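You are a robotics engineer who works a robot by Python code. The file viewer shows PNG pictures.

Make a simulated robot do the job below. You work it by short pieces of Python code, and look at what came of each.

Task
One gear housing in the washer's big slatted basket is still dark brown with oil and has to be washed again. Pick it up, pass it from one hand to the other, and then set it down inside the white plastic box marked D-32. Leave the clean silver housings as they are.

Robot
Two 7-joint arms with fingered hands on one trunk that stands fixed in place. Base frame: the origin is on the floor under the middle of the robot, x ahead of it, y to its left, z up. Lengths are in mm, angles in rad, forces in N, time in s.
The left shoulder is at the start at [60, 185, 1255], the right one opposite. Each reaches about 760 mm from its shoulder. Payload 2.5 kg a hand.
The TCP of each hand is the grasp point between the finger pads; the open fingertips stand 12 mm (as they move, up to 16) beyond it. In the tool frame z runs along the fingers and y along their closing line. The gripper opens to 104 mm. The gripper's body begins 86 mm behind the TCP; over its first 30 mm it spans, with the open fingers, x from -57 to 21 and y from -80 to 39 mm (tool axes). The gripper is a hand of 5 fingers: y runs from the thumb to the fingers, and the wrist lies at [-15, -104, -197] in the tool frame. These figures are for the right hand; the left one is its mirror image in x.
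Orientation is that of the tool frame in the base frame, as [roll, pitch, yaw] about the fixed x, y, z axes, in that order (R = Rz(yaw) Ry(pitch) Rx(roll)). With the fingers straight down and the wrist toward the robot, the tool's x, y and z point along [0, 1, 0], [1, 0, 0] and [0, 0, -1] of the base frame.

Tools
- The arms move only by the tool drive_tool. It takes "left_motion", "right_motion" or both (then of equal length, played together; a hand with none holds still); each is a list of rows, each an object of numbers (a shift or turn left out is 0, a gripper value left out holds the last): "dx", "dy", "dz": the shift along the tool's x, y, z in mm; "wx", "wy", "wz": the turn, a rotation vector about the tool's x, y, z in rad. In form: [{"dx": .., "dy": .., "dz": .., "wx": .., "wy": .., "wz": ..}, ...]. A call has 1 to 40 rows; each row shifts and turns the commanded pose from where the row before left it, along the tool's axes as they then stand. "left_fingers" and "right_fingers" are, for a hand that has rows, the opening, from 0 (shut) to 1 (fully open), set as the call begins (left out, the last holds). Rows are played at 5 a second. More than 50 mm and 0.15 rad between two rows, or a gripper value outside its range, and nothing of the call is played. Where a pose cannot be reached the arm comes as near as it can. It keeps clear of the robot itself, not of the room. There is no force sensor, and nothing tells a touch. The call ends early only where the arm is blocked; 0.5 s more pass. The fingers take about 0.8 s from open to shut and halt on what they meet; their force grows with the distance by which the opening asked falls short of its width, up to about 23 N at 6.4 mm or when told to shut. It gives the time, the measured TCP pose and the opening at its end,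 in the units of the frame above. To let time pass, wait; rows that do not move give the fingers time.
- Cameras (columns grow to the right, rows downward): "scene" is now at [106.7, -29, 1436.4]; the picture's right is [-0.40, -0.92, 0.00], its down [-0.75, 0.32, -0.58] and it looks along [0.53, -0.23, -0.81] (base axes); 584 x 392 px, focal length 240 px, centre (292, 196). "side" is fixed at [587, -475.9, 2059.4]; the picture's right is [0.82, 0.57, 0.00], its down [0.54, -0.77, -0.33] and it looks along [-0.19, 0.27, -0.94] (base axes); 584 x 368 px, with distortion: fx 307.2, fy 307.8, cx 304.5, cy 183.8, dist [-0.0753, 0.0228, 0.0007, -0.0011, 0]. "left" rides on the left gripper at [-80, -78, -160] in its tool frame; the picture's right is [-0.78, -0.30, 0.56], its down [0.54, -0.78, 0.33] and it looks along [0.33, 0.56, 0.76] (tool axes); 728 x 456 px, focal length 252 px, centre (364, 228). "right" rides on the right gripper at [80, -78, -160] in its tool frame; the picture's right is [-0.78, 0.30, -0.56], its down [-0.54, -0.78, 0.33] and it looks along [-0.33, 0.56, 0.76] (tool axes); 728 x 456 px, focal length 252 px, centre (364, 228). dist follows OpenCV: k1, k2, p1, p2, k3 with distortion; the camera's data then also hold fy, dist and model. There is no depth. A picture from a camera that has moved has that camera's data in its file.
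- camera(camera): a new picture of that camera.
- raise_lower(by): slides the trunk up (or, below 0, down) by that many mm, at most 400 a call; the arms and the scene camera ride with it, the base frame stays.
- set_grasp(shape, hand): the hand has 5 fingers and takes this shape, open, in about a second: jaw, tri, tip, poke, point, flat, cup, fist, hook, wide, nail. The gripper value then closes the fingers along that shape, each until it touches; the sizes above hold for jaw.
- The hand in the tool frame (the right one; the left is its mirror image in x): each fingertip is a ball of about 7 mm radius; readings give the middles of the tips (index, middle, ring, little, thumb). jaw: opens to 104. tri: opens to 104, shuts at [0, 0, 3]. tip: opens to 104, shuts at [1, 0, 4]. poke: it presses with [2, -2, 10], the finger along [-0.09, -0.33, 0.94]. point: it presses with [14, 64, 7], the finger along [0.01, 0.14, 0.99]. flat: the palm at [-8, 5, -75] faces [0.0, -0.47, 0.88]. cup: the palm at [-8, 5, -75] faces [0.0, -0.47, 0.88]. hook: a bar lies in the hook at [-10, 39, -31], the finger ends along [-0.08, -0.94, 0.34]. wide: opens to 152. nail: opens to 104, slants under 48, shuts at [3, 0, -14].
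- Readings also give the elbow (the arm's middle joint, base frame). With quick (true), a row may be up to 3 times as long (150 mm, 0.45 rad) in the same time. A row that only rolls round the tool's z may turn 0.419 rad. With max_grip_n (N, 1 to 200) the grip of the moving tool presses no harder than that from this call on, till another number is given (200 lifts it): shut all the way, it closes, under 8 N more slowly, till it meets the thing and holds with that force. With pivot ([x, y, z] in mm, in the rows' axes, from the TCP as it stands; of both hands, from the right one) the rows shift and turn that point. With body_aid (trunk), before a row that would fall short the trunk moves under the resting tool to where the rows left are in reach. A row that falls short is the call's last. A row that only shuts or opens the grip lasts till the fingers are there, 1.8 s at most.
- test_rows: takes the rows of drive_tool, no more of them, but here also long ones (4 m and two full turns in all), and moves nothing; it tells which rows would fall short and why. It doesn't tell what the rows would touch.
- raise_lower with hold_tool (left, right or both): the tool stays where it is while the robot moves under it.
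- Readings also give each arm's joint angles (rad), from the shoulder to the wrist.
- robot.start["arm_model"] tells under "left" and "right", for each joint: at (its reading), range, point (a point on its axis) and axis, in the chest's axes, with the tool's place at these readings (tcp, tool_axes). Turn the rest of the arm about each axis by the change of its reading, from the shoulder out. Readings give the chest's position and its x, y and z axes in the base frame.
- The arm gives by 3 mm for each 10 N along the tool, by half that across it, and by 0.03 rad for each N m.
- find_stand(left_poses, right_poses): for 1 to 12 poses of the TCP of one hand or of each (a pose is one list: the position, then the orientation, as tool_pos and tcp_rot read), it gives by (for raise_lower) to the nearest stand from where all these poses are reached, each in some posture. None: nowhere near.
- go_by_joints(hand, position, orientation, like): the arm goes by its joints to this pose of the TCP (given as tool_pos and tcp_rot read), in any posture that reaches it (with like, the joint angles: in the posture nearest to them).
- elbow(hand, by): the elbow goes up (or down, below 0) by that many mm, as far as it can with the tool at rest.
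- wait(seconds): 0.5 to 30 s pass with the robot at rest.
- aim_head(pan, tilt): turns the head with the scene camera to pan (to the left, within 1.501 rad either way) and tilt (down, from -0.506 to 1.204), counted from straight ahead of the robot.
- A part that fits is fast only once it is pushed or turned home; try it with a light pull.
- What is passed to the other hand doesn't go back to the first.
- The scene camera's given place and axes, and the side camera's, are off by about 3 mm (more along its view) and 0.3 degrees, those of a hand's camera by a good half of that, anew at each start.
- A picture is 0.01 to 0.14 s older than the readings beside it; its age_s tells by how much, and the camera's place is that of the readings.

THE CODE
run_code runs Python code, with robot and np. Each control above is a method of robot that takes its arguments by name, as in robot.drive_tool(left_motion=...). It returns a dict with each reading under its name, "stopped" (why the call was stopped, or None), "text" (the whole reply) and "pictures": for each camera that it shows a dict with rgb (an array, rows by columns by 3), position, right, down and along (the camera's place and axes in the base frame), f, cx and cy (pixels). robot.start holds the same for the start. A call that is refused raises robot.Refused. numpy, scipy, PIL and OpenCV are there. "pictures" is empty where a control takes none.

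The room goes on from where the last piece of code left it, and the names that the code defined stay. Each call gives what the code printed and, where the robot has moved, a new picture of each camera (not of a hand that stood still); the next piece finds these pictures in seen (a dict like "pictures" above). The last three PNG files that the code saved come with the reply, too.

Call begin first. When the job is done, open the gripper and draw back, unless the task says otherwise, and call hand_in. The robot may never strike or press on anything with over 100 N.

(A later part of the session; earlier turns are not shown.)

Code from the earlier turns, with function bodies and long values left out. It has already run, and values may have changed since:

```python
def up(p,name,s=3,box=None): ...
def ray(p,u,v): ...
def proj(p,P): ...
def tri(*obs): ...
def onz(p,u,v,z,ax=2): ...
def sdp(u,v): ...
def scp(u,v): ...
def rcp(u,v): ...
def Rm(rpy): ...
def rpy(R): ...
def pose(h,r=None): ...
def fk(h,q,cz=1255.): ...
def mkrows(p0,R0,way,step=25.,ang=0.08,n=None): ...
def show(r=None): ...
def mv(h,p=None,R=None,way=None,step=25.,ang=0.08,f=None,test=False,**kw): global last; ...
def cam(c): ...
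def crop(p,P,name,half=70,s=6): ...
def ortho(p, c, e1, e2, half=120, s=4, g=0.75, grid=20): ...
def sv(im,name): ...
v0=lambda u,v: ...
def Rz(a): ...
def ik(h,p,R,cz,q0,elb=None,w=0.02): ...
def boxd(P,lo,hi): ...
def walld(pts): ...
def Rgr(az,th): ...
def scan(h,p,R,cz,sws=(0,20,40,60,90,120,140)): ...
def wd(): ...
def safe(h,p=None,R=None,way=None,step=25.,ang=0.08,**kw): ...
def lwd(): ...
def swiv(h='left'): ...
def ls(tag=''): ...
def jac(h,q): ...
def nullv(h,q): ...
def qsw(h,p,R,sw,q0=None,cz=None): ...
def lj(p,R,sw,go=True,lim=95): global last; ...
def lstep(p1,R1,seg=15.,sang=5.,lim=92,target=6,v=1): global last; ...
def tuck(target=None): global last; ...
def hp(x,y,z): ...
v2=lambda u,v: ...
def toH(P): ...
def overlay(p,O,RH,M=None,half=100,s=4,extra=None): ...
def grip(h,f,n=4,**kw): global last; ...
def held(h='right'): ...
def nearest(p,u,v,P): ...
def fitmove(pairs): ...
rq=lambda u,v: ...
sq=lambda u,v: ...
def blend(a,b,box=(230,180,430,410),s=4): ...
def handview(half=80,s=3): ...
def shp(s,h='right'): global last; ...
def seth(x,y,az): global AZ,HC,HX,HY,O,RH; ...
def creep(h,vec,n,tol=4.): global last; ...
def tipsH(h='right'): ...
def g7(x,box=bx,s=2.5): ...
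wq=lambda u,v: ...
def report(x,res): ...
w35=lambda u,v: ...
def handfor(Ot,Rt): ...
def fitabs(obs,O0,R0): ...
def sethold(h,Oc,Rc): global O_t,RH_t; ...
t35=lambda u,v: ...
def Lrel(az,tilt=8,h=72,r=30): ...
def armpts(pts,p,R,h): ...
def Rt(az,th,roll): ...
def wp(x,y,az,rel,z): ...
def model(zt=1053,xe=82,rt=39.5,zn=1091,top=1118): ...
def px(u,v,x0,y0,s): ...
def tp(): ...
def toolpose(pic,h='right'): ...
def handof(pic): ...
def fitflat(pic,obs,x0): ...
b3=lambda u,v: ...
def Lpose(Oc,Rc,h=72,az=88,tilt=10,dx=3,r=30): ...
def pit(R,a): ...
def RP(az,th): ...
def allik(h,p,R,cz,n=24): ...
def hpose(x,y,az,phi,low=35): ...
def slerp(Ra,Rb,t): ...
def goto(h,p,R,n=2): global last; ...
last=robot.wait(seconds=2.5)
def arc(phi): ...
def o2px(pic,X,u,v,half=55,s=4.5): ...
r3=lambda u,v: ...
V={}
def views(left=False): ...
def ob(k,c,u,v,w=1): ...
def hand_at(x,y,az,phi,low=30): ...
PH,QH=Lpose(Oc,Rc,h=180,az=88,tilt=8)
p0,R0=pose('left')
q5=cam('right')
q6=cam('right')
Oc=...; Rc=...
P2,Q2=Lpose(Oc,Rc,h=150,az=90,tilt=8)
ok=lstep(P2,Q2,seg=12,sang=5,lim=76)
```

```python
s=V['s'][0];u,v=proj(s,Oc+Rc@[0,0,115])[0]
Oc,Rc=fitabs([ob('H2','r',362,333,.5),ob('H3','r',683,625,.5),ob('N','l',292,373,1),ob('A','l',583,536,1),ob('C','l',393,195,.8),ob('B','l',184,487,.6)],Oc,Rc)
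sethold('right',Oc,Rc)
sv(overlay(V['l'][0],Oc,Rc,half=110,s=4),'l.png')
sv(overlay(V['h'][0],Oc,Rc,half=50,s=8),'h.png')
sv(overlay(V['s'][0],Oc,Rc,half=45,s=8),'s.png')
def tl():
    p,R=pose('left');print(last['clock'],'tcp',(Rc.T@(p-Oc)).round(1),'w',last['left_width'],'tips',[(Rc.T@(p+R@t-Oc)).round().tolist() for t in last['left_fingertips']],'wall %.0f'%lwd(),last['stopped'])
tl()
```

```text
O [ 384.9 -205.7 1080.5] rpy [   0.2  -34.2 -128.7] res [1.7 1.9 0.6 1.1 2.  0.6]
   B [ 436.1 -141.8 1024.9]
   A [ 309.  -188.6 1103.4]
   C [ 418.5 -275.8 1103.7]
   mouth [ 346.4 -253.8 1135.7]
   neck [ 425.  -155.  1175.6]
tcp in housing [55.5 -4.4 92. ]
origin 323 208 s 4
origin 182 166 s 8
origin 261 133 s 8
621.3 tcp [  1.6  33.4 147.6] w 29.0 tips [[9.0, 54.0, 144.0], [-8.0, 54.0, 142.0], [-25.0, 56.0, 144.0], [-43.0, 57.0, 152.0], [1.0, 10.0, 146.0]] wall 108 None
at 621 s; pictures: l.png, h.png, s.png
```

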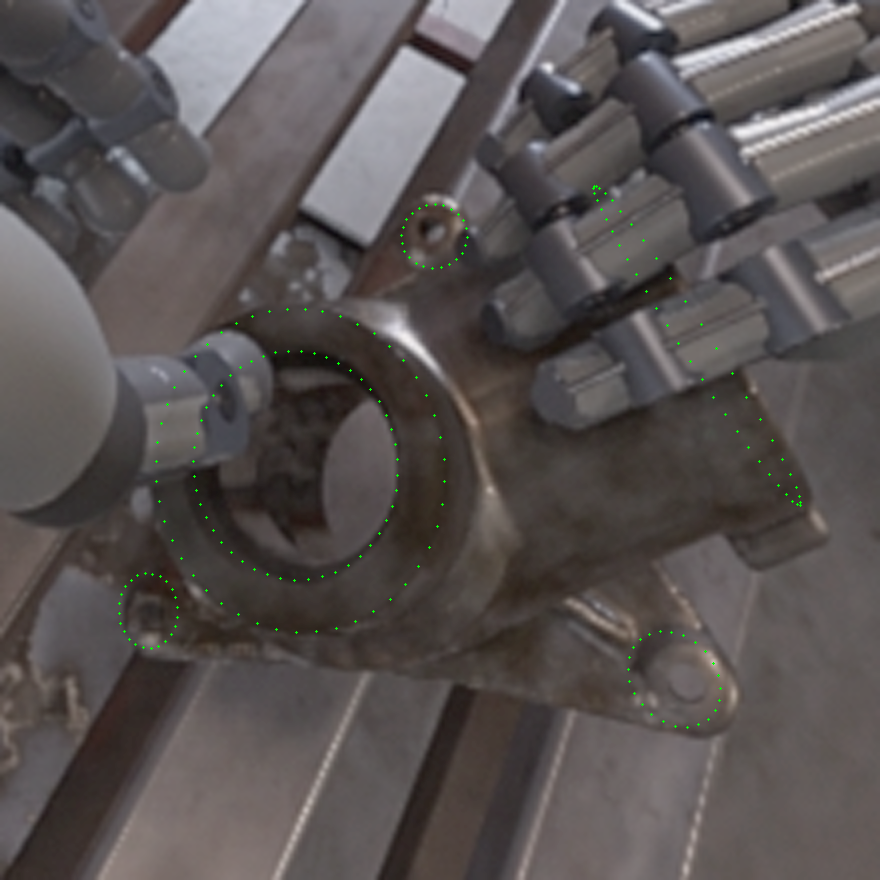

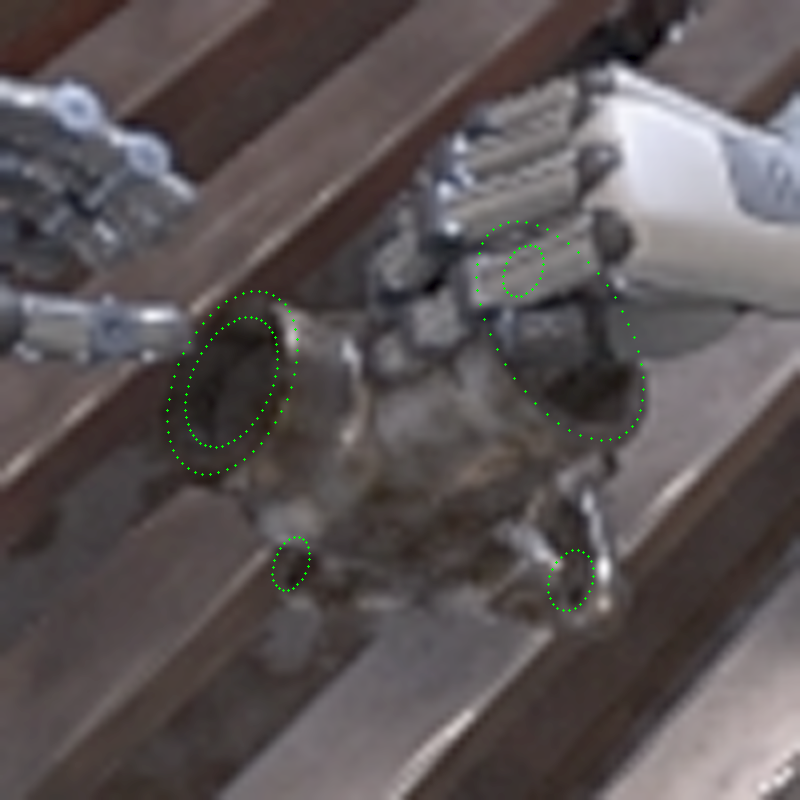

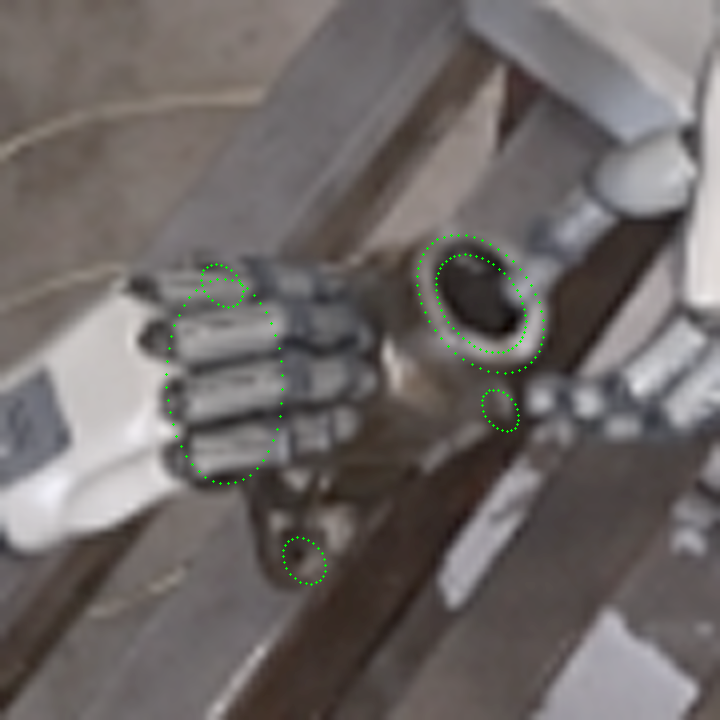

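```python
qa=cam('right')
for h in (130,114,99):
    if lwd()<98: tuck()
    P,Q=Lpose(Oc,Rc,h=h,az=90,tilt=8,r=29.5)
    e=goto('left',P,Q,n=3);tl()
qb=cam('right')
sv(blend(qa,qb,box=(160,200,440,456),s=3),'b.png')
sv(overlay(cam('left'),Oc,Rc,half=110,s=4),'l.png')
```

```text
622.2 tcp [  5.2  28.7 130. ] w 29.0 tips [[12.0, 50.0, 127.0], [-5.0, 49.0, 125.0], [-22.0, 51.0, 126.0], [-40.0, 52.0, 135.0], [5.0, 6.0, 128.0]] wall 102 None
623.1 tcp [  1.8  30.4 114.6] w 29.0 tips [[9.0, 51.0, 112.0], [-8.0, 51.0, 109.0], [-25.0, 52.0, 111.0], [-43.0, 54.0, 120.0], [1.0, 7.0, 112.0]] wall 98 None
625.1 tcp [ 3.2 29.2 98.5] w 29.0 tips [[10.0, 50.0, 96.0], [-7.0, 50.0, 93.0], [-24.0, 51.0, 95.0], [-42.0, 52.0, 104.0], [3.0, 6.0, 96.0]] wall 109 None
origin 308 200 s 4
at 625 s; pictures: scene, left, side, b.png, l.png
```

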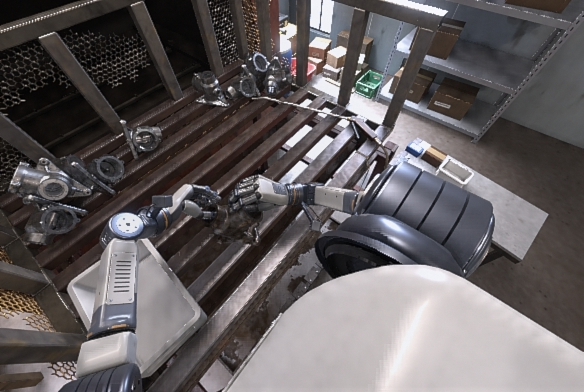

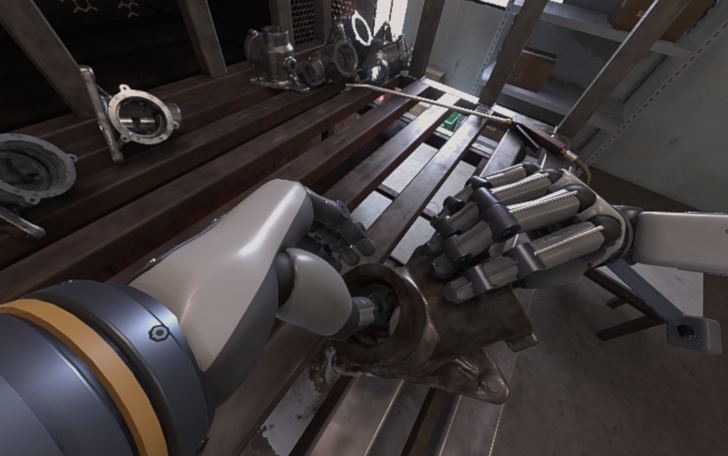

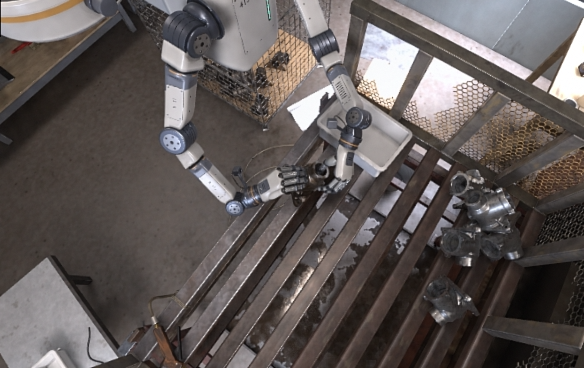

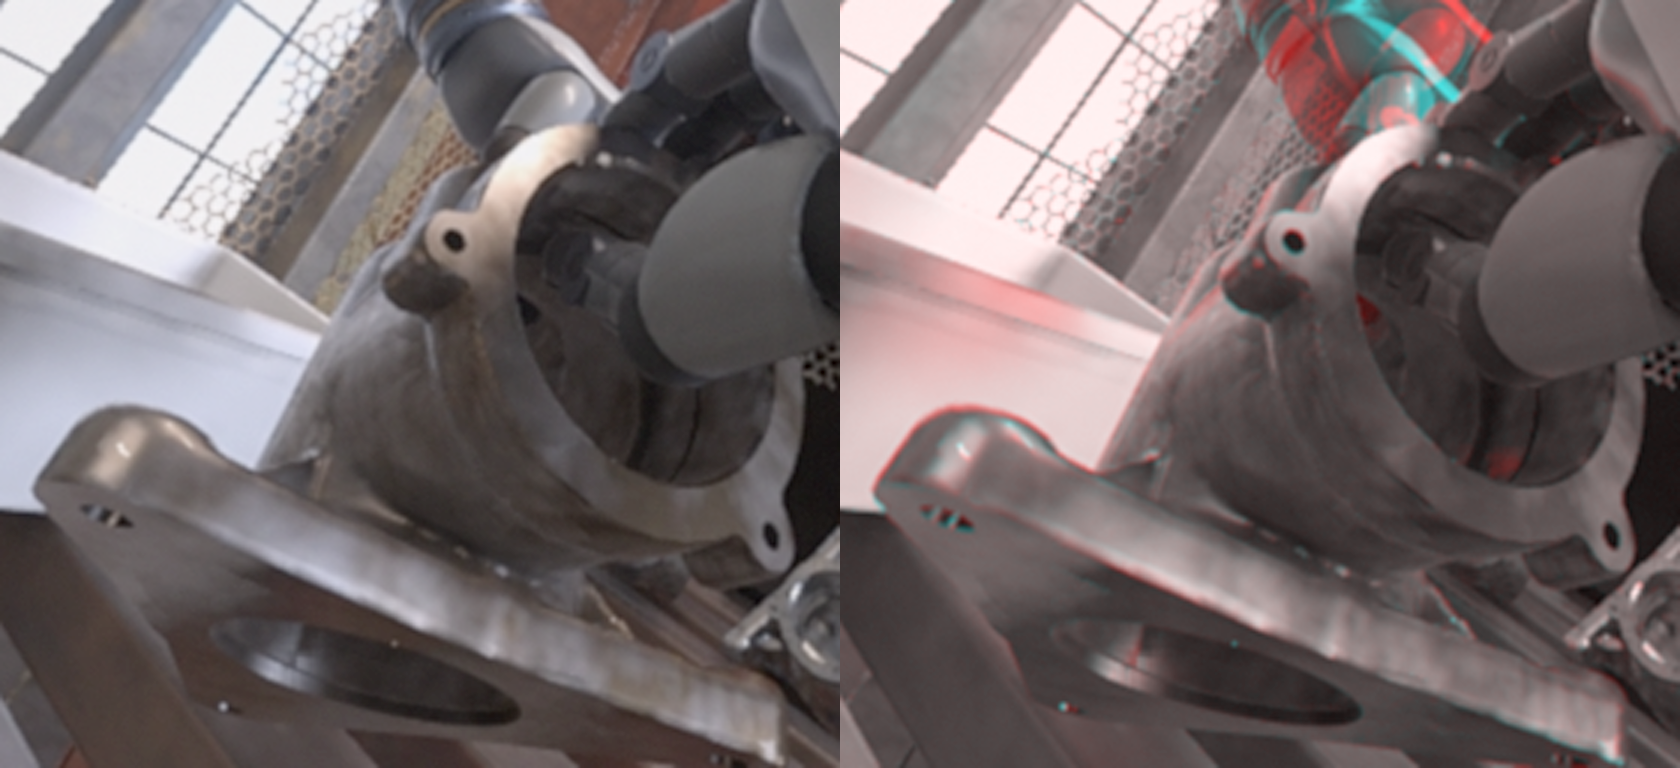

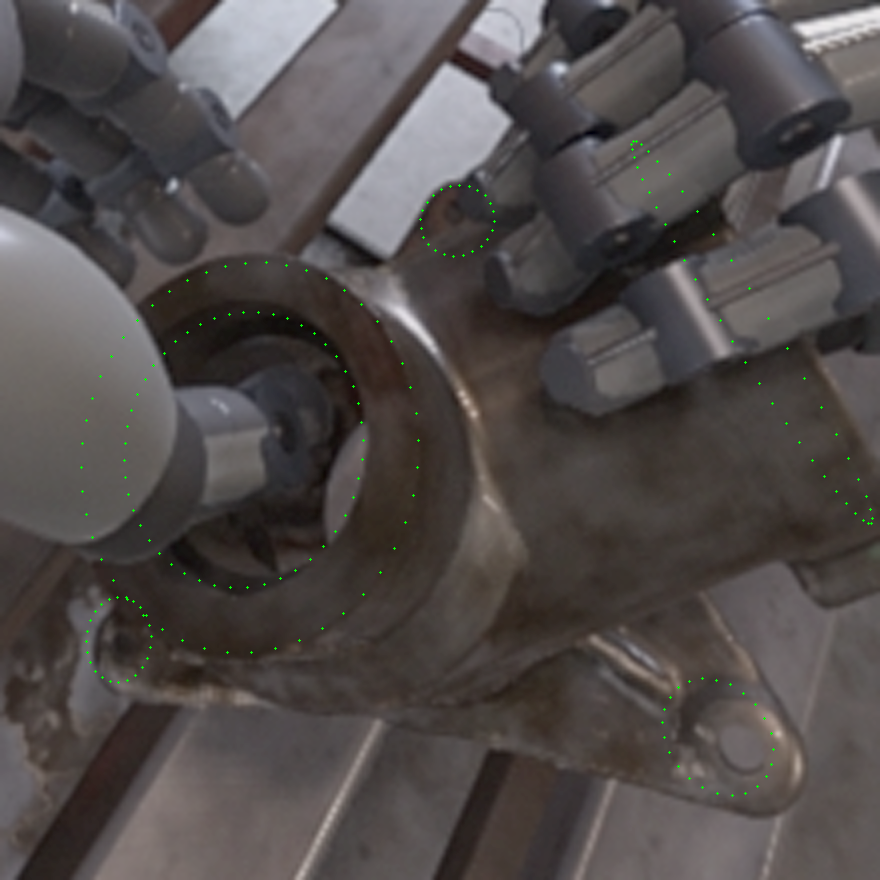

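```python
for h in (85,72):
    P,Q=Lpose(Oc,Rc,h=h,az=90,tilt=8,r=30)
    e=goto('left',P,Q,n=3);tl()
qc=cam('right');lc_=cam('left')
if np.linalg.norm(e)<4 and not last['stopped']:
    last=robot.drive_tool(left_motion=[dict(dx=0)]*5,left_fingers=0);tl()
    last=robot.wait(seconds=1.5);tl()
qd=cam('right');ld=cam('left')
sv(blend(qb,qd,box=(160,200,440,456),s=3),'b.png')
sv(blend(lc_,ld,box=(270,200,560,456),s=3),'b2.png')
show()
```

```text
626.0 tcp [ 1.2 29.3 84.7] w 29.0 tips [[8.0, 50.0, 82.0], [-9.0, 50.0, 79.0], [-26.0, 51.0, 81.0], [-44.0, 52.0, 90.0], [1.0, 6.0, 82.0]] wall 106 None
626.9 tcp [ 4.1 30.4 72.5] w 29.0 tips [[11.0, 51.0, 70.0], [-6.0, 51.0, 67.0], [-23.0, 53.0, 69.0], [-41.0, 54.0, 78.0], [4.0, 7.0, 70.0]] wall 106 None
628.6 tcp [ 4.5 29.8 71.1] w 6.7 tips [[9.0, 40.0, 68.0], [-6.0, 41.0, 65.0], [-22.0, 36.0, 67.0], [-40.0, 37.0, 77.0], [5.0, 20.0, 69.0]] wall 106 None
630.1 tcp [ 4.4 29.7 71.2] w 6.7 tips [[9.0, 40.0, 68.0], [-6.0, 41.0, 65.0], [-22.0, 36.0, 67.0], [-40.0, 37.0, 77.0], [5.0, 20.0, 69.0]] wall 106 None
t 630.1 stopped None chest [0.4, -1.0, 1532.7]
  left [430.7, -195.7, 1141.9] [3.131, 0.733, 0.887] w 6.7 elb [235.4, 140.1, 1332.6] q [0.67, -0.117, -0.831, 0.857, 1.23, -0.806, -0.126]
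  right [385.5, -199.6, 1187.2] [1.871, 0.007, 2.508] w 5.0 elb [71.9, -346.9, 1313.1] q [-0.026, 0.658, -0.33, 1.018, -0.192, 1.419, 0.78]
at 630 s; pictures: scene, left, side, b.png, b2.png
```

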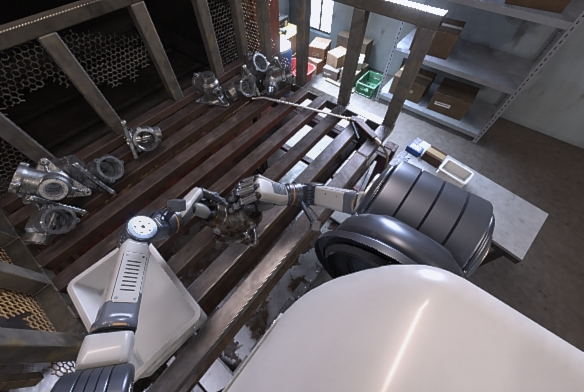

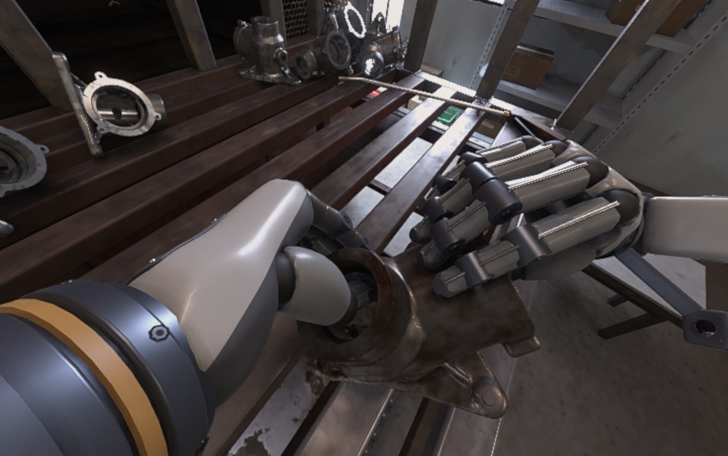

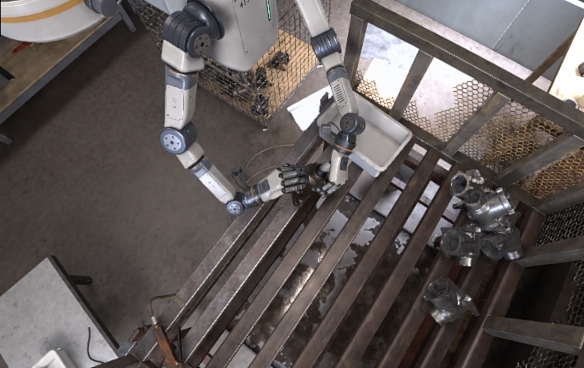

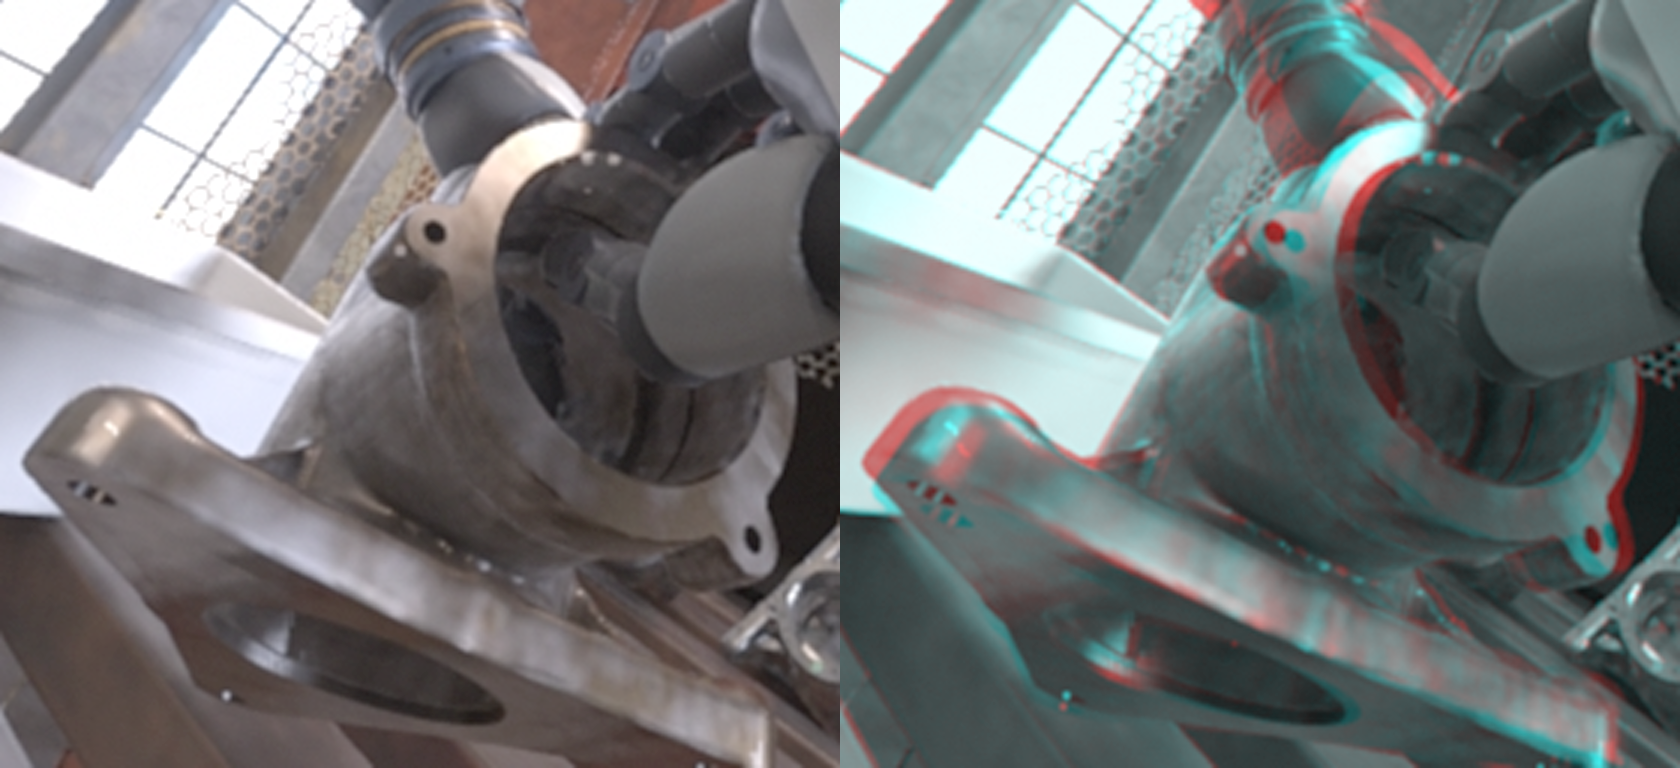

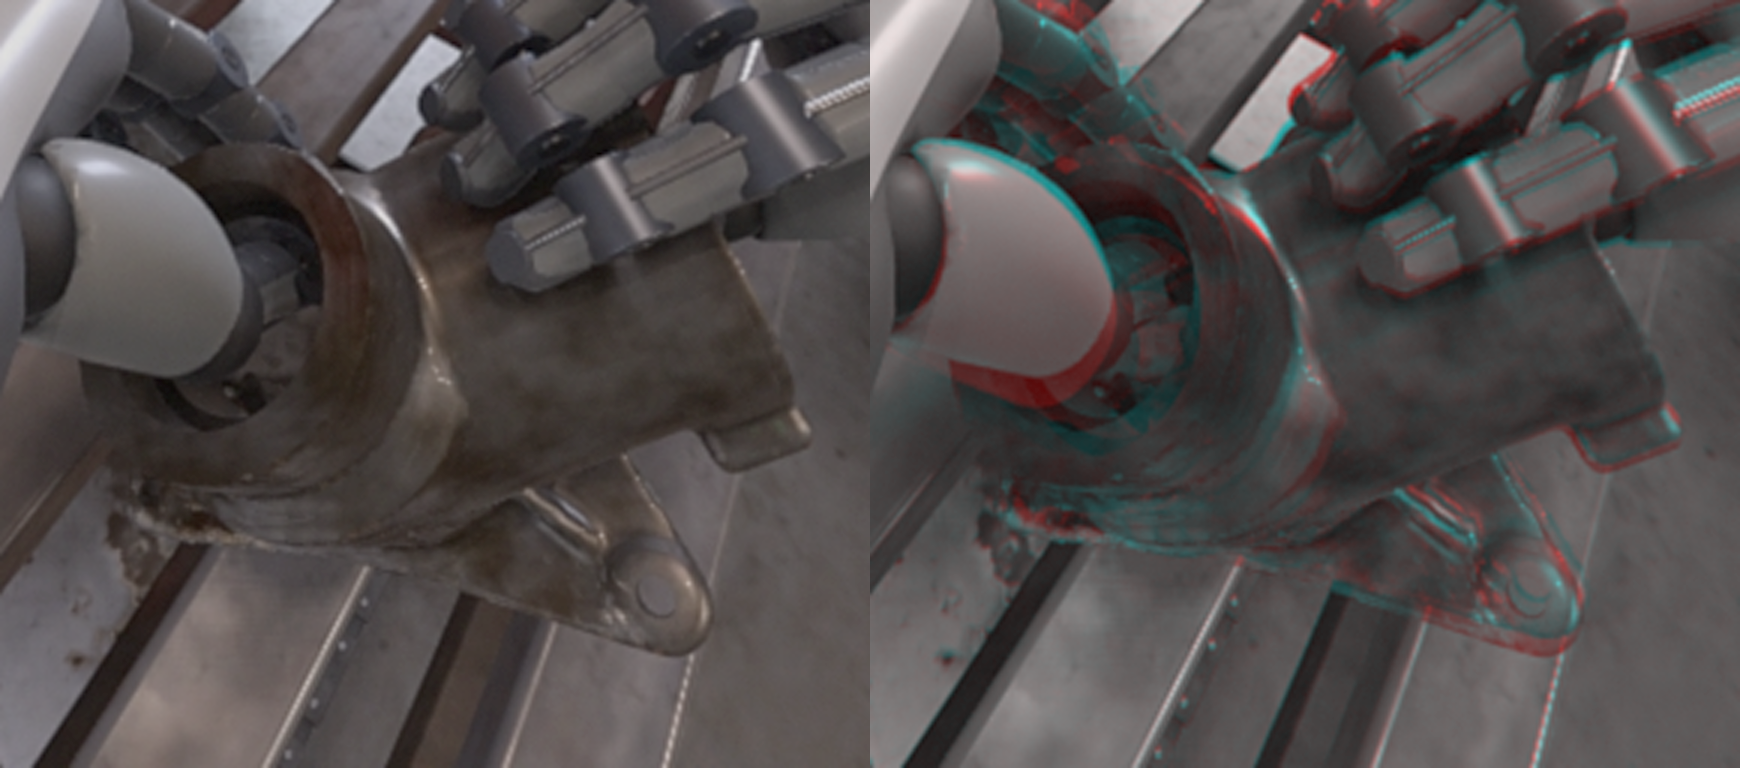

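```python
for f in (0.14,0.24,0.36):
    last=robot.drive_tool(right_motion=[dict(dx=0)]*3,right_fingers=f)
    print(last['clock'],last['right_tool_pos'],last['right_width'],[t[1] for t in last['right_fingertips']]);tl()
qe=cam('right');le=cam('left')
sv(blend(qd,qe,box=(160,200,440,456),s=3),'b.png')
sv(blend(ld,le,box=(270,200,560,456),s=3),'b2.png')
```

```text
631.6 [385.0, -200.6, 1187.0] 17.9 [10.3, 10.6, 8.1, 10.5, -16.8]
631.6 tcp [ 3.2 30.6 70.7] w 6.8 tips [[10.0, 41.0, 68.0], [-7.0, 43.0, 65.0], [-23.0, 39.0, 66.0], [-41.0, 38.0, 77.0], [2.0, 20.0, 68.0]] wall 106 None
632.6 [384.3, -199.3, 1186.7] 23.9 [19.0, 19.4, 20.0, 22.0, -22.1]
632.6 tcp [ 2.5 30.7 69.9] w 6.9 tips [[9.0, 39.0, 67.0], [-8.0, 43.0, 64.0], [-24.0, 40.0, 65.0], [-42.0, 38.0, 76.0], [2.0, 20.0, 68.0]] wall 106 None
634.1 [384.4, -199.2, 1186.5] 37.7 [24.6, 25.2, 26.1, 28.5, -26.8]
634.1 tcp [ 2.7 30.8 69.7] w 6.6 tips [[9.0, 40.0, 66.0], [-7.0, 43.0, 64.0], [-24.0, 40.0, 65.0], [-42.0, 39.0, 76.0], [2.0, 20.0, 67.0]] wall 107 None
at 634 s; pictures: scene, right, side, b.png, b2.png
```

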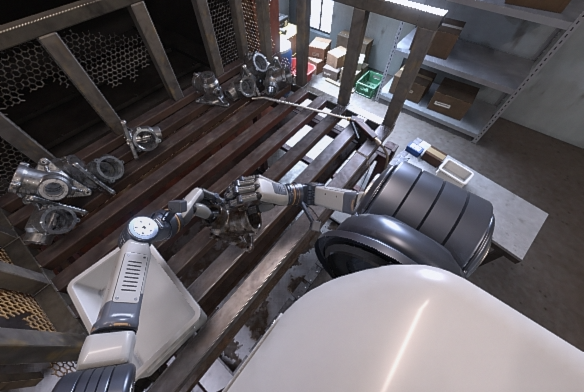

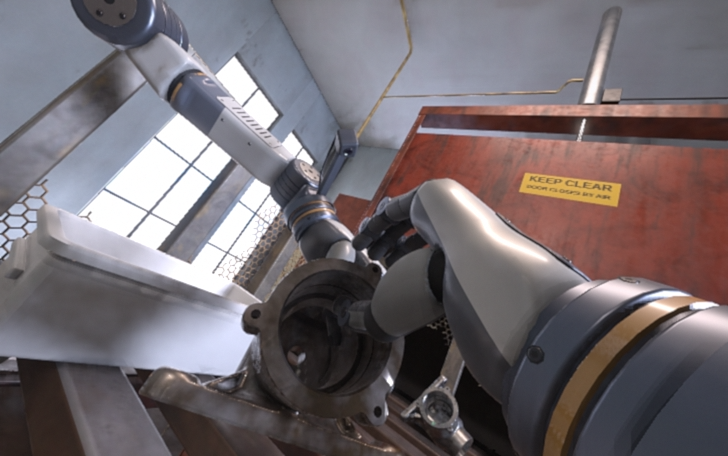

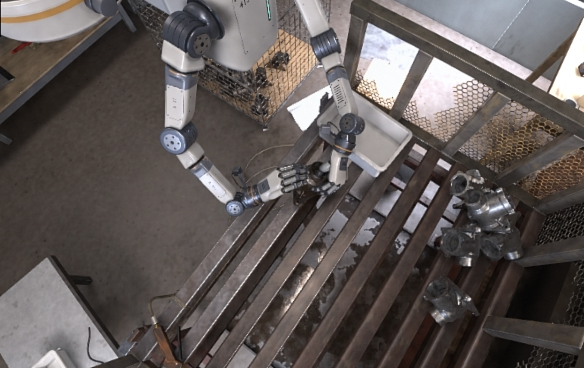

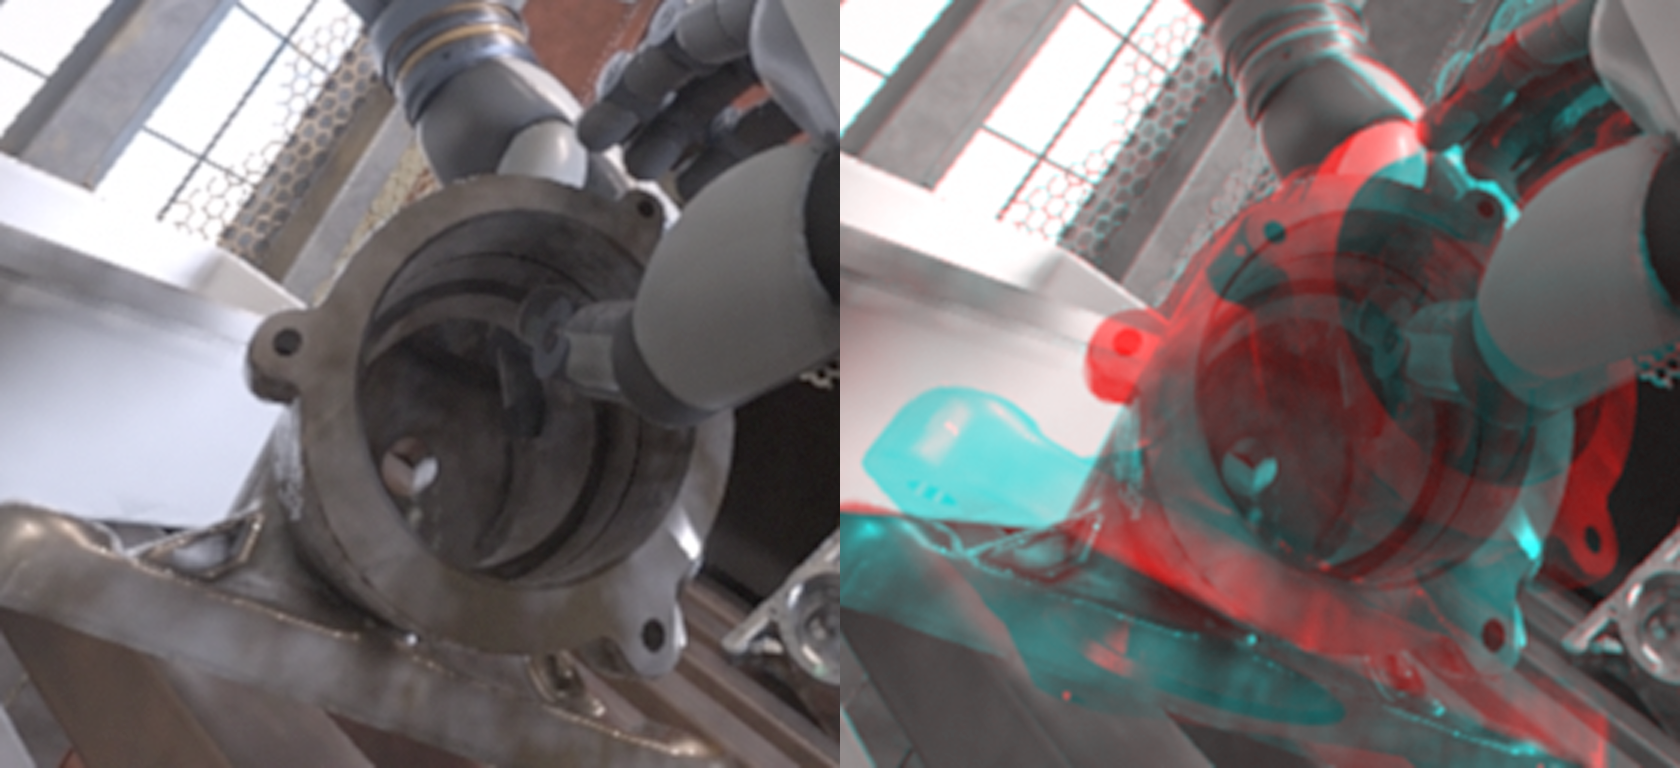

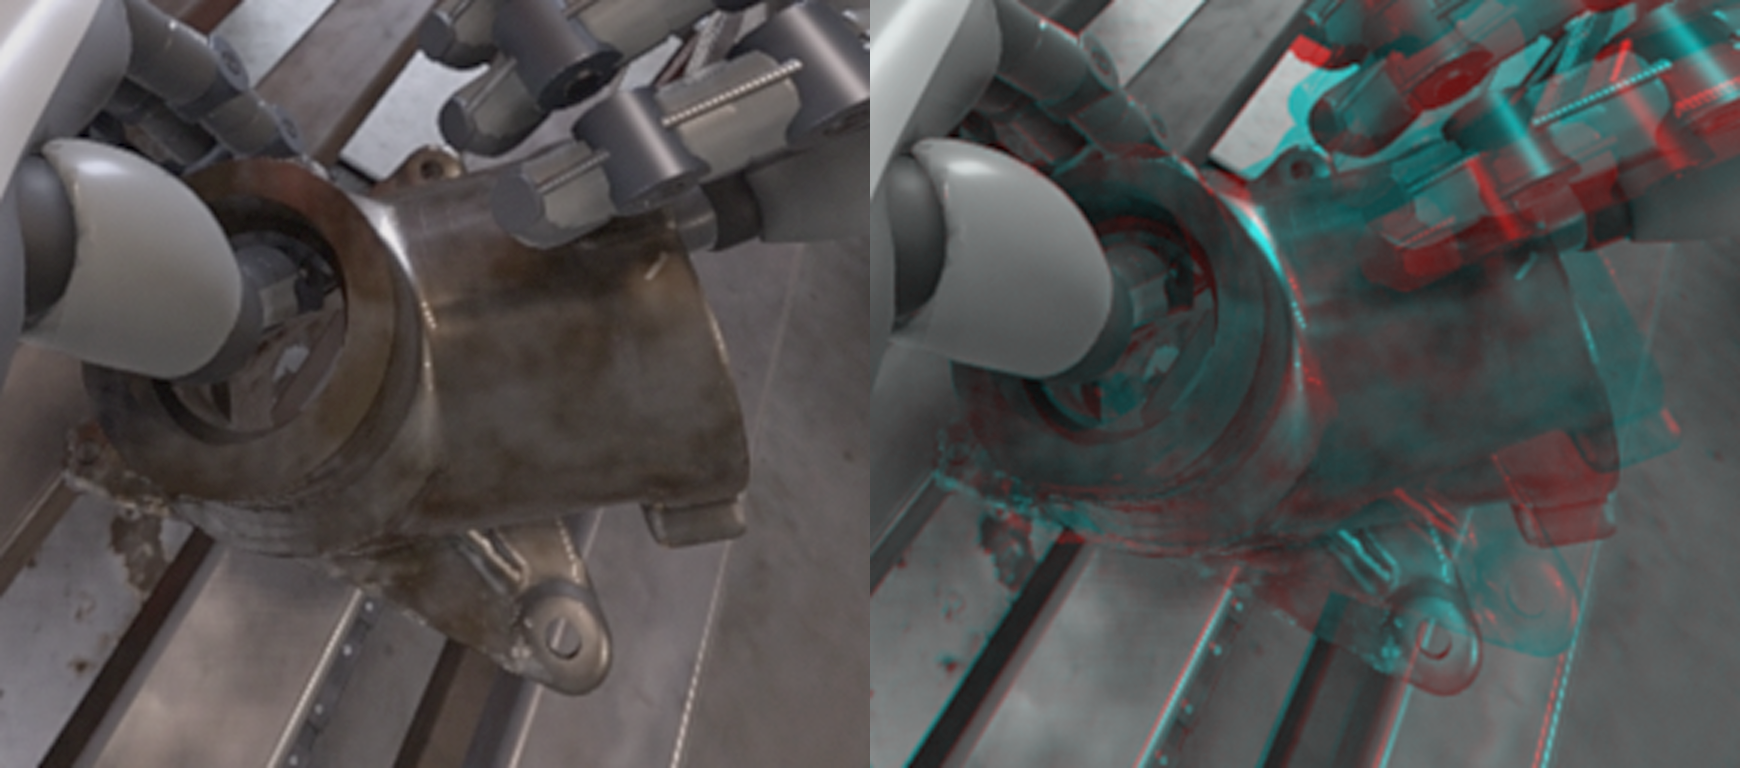

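```python
V['r']=(qe,160,200,3);V['l']=(le,270,200,3)
Oc,Rc=fitabs([ob('H1','r',646,209),ob('H2','r',286,342),ob('H3','r',654,635),ob('N','l',243,316,.7),ob('A','l',562,637),ob('C','l',428,167),ob('B','l',88,455,.6)],Oc,Rc)
tl()
p,R=pose('right');print([(Rc.T@(p+R@t-Oc)).round(1) for t in last['right_fingertips']])
for nm,t in dict(IP=(0,-35,-14),MCP=(3,-38,-50)).items(): print(nm,(Rc.T@(p+R@np.array(t)-Oc)).round(1))
print('COM',Oc+Rc@[12,0,48],'left tcp',pose('left')[0])
```

```text
O [ 395.4 -194.  1068.3] rpy [   6.1  -22.9 -140.3] res [1.5 1.8 2.2 1.9 1.9 3.8 0.8]
   B [ 465.5 -135.8 1029.8]
   A [ 319.6 -166.4 1077.4]
   C [ 413.  -269.8 1091.1]
   mouth [ 339.8 -238.6 1110.3]
   neck [ 421.9 -156.2 1173.6]
634.1 tcp [ 3.1 32.7 73.3] w 6.6 tips [[8.0, 43.0, 71.0], [-8.0, 43.0, 65.0], [-23.0, 37.0, 63.0], [-42.0, 32.0, 71.0], [5.0, 22.0, 71.0]] wall 107 None
[array([ 56.5,   2. , 129. ]), array([ 53.6,  18.5, 129.5]), array([ 53.7,  36. , 129.9]), array([ 61.8,  52.6, 131. ]), array([50.6,  6.5, 77.8])]
IP [66.4 10.2 67.6]
MCP [101.6  15.2  60.5]
COM [ 397.90977053 -185.27463933 1116.93603265] left tcp [ 431.9 -195.9 1139.8]
at 634 s; pictures: none, as the robot has not moved
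```

```python
p,R=pose('right')
e=goto('right',p-7*Rc[:,2]-3*Rc[:,1],R,n=3);print(e);tl()
qf=cam('right');lf=cam('left')
sv(blend(le,lf,box=(270,200,560,456),s=3),'b2.png')
up(qf,'r.png',3,(160,200,440,456))
```

```text
[ 0.11337897 -0.21675104 -0.29652612]
635.1 tcp [ 2.9 32.7 72.9] w 6.6 tips [[8.0, 43.0, 70.0], [-8.0, 43.0, 65.0], [-24.0, 38.0, 64.0], [-42.0, 32.0, 70.0], [5.0, 22.0, 70.0]] wall 107 None
at 635 s; pictures: scene, right, side, b2.png, r.png
```

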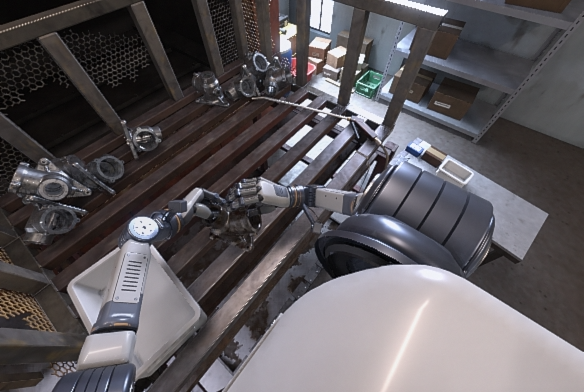

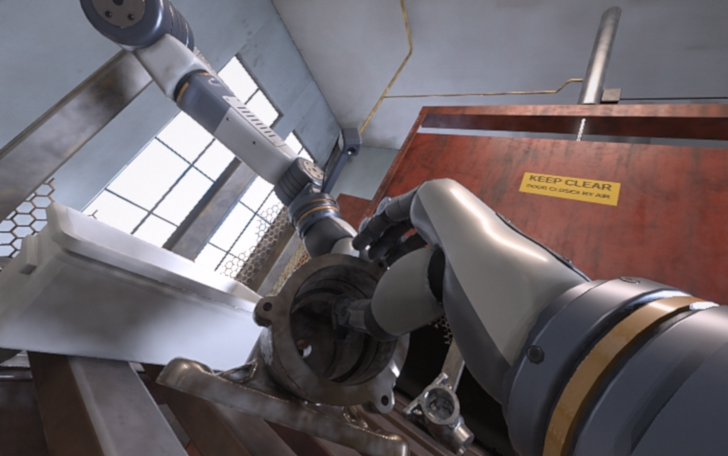

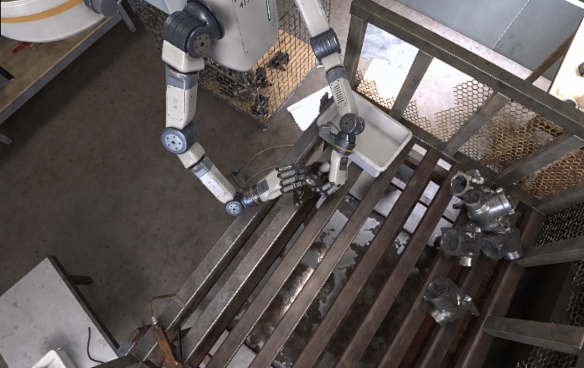

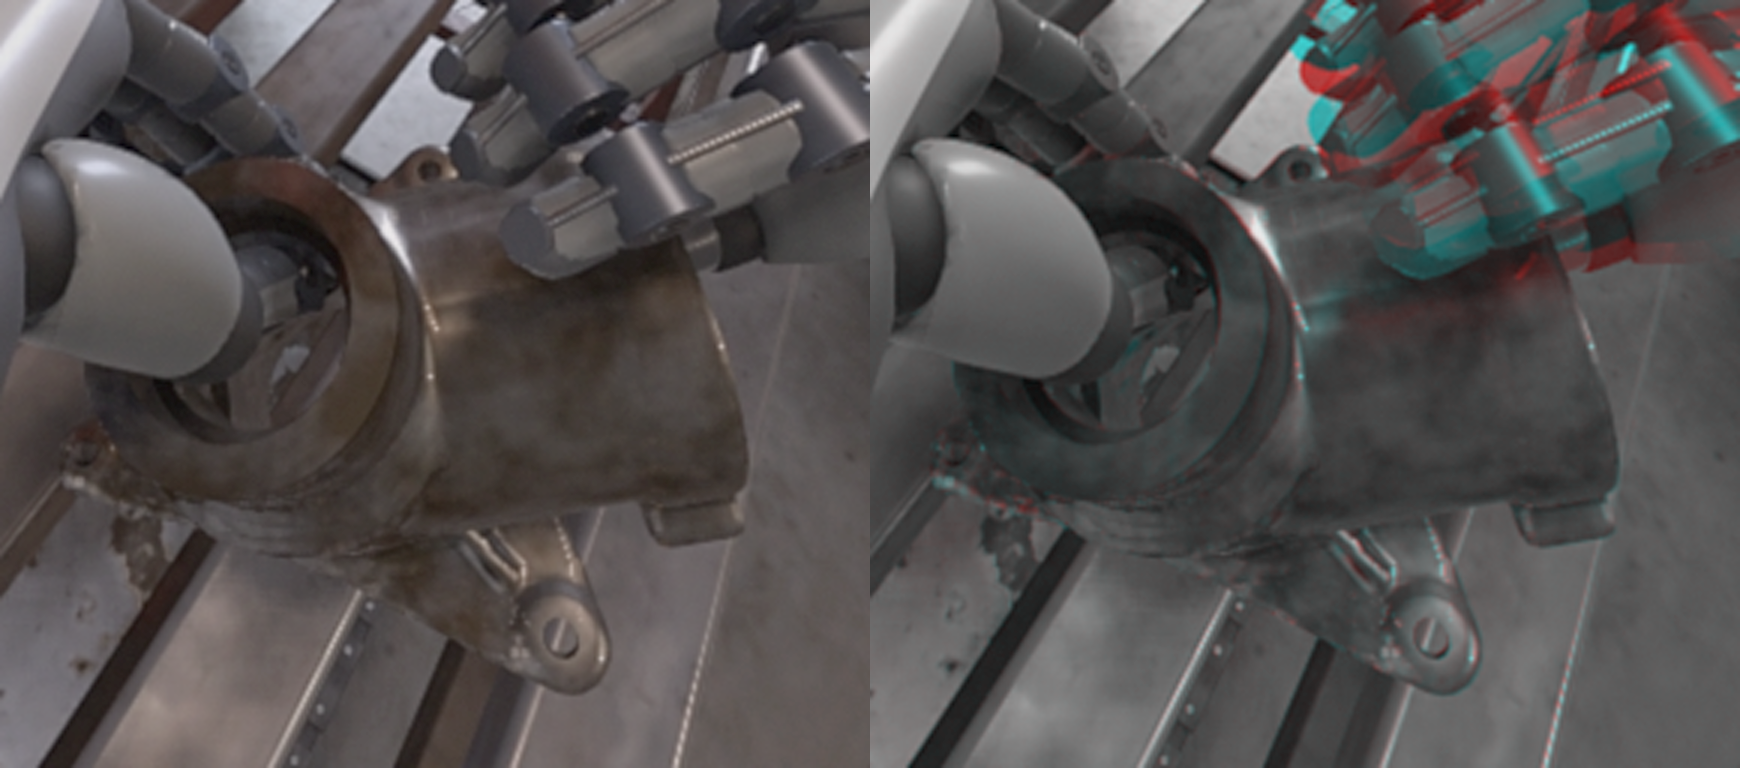

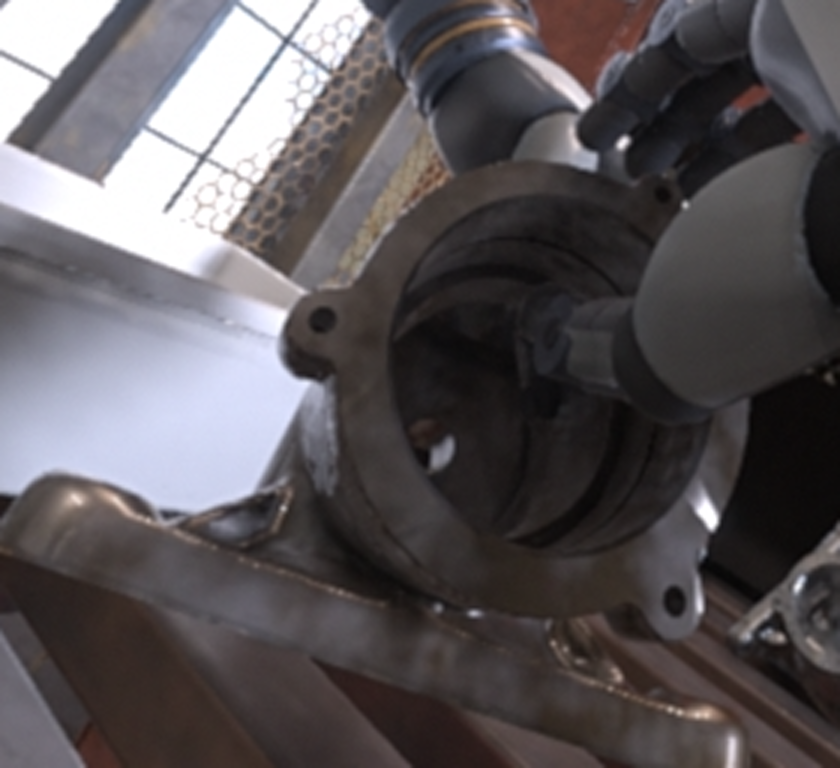

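```python
sethold('left',Oc,Rc)
p,R=pose('right')
p1=p+70*Rc[:,0]
mv('right',p1,R,step=10)
lg=cam('left')
way=[(p1+[-20,-90,20],R)]
safe('right',way=way,step=15)
lh=cam('left')
sv(blend(lf,lh,box=(270,200,560,456),s=3),'b2.png');tl()
```

```text
tcp in housing [ 2.9 32.7 72.9]
t 636.9 stopped None chest [0.6, -0.1, 1532.4]
  left [431.9, -196.0, 1139.6] [3.122, 0.732, 0.882] w 6.7 elb [232.9, 138.0, 1333.1] q [0.667, -0.119, -0.831, 0.853, 1.23, -0.798, -0.136]
  right [332.1, -241.1, 1208.9] [1.866, 0.008, 2.512] w 37.0 elb [26.6, -376.7, 1337.8] q [-0.267, 0.782, -0.195, 1.161, -0.117, 1.485, 0.78]
every row is in reach
right fingertips at the last pose, as now bent (base frame): [[313.0, -318.0, 1249.0], [327.0, -327.0, 1250.0], [339.0, -340.0, 1251.0], [343.0, -357.0, 1256.0], [308.0, -335.0, 1199.0]]
t 639.3 stopped None chest [0.6, -0.0, 1532.4]
  left [431.9, -195.9, 1139.6] [3.122, 0.732, 0.882] w 6.7 elb [232.9, 138.0, 1333.1] q [0.667, -0.119, -0.831, 0.853, 1.23, -0.798, -0.136]
  right [310.7, -331.8, 1224.8] [1.867, 0.007, 2.516] w 37.0 elb [43.7, -391.6, 1355.9] q [-0.195, 0.881, -0.164, 0.848, -0.066, 1.778, 0.881]
639.3 tcp [ 3.  32.7 73.1] w 6.7 tips [[8.0, 43.0, 71.0], [-8.0, 43.0, 65.0], [-25.0, 36.0, 64.0], [-42.0, 32.0, 71.0], [5.0, 22.0, 70.0]] wall 107 None
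at 639 s; pictures: scene, right, side, b2.png
```

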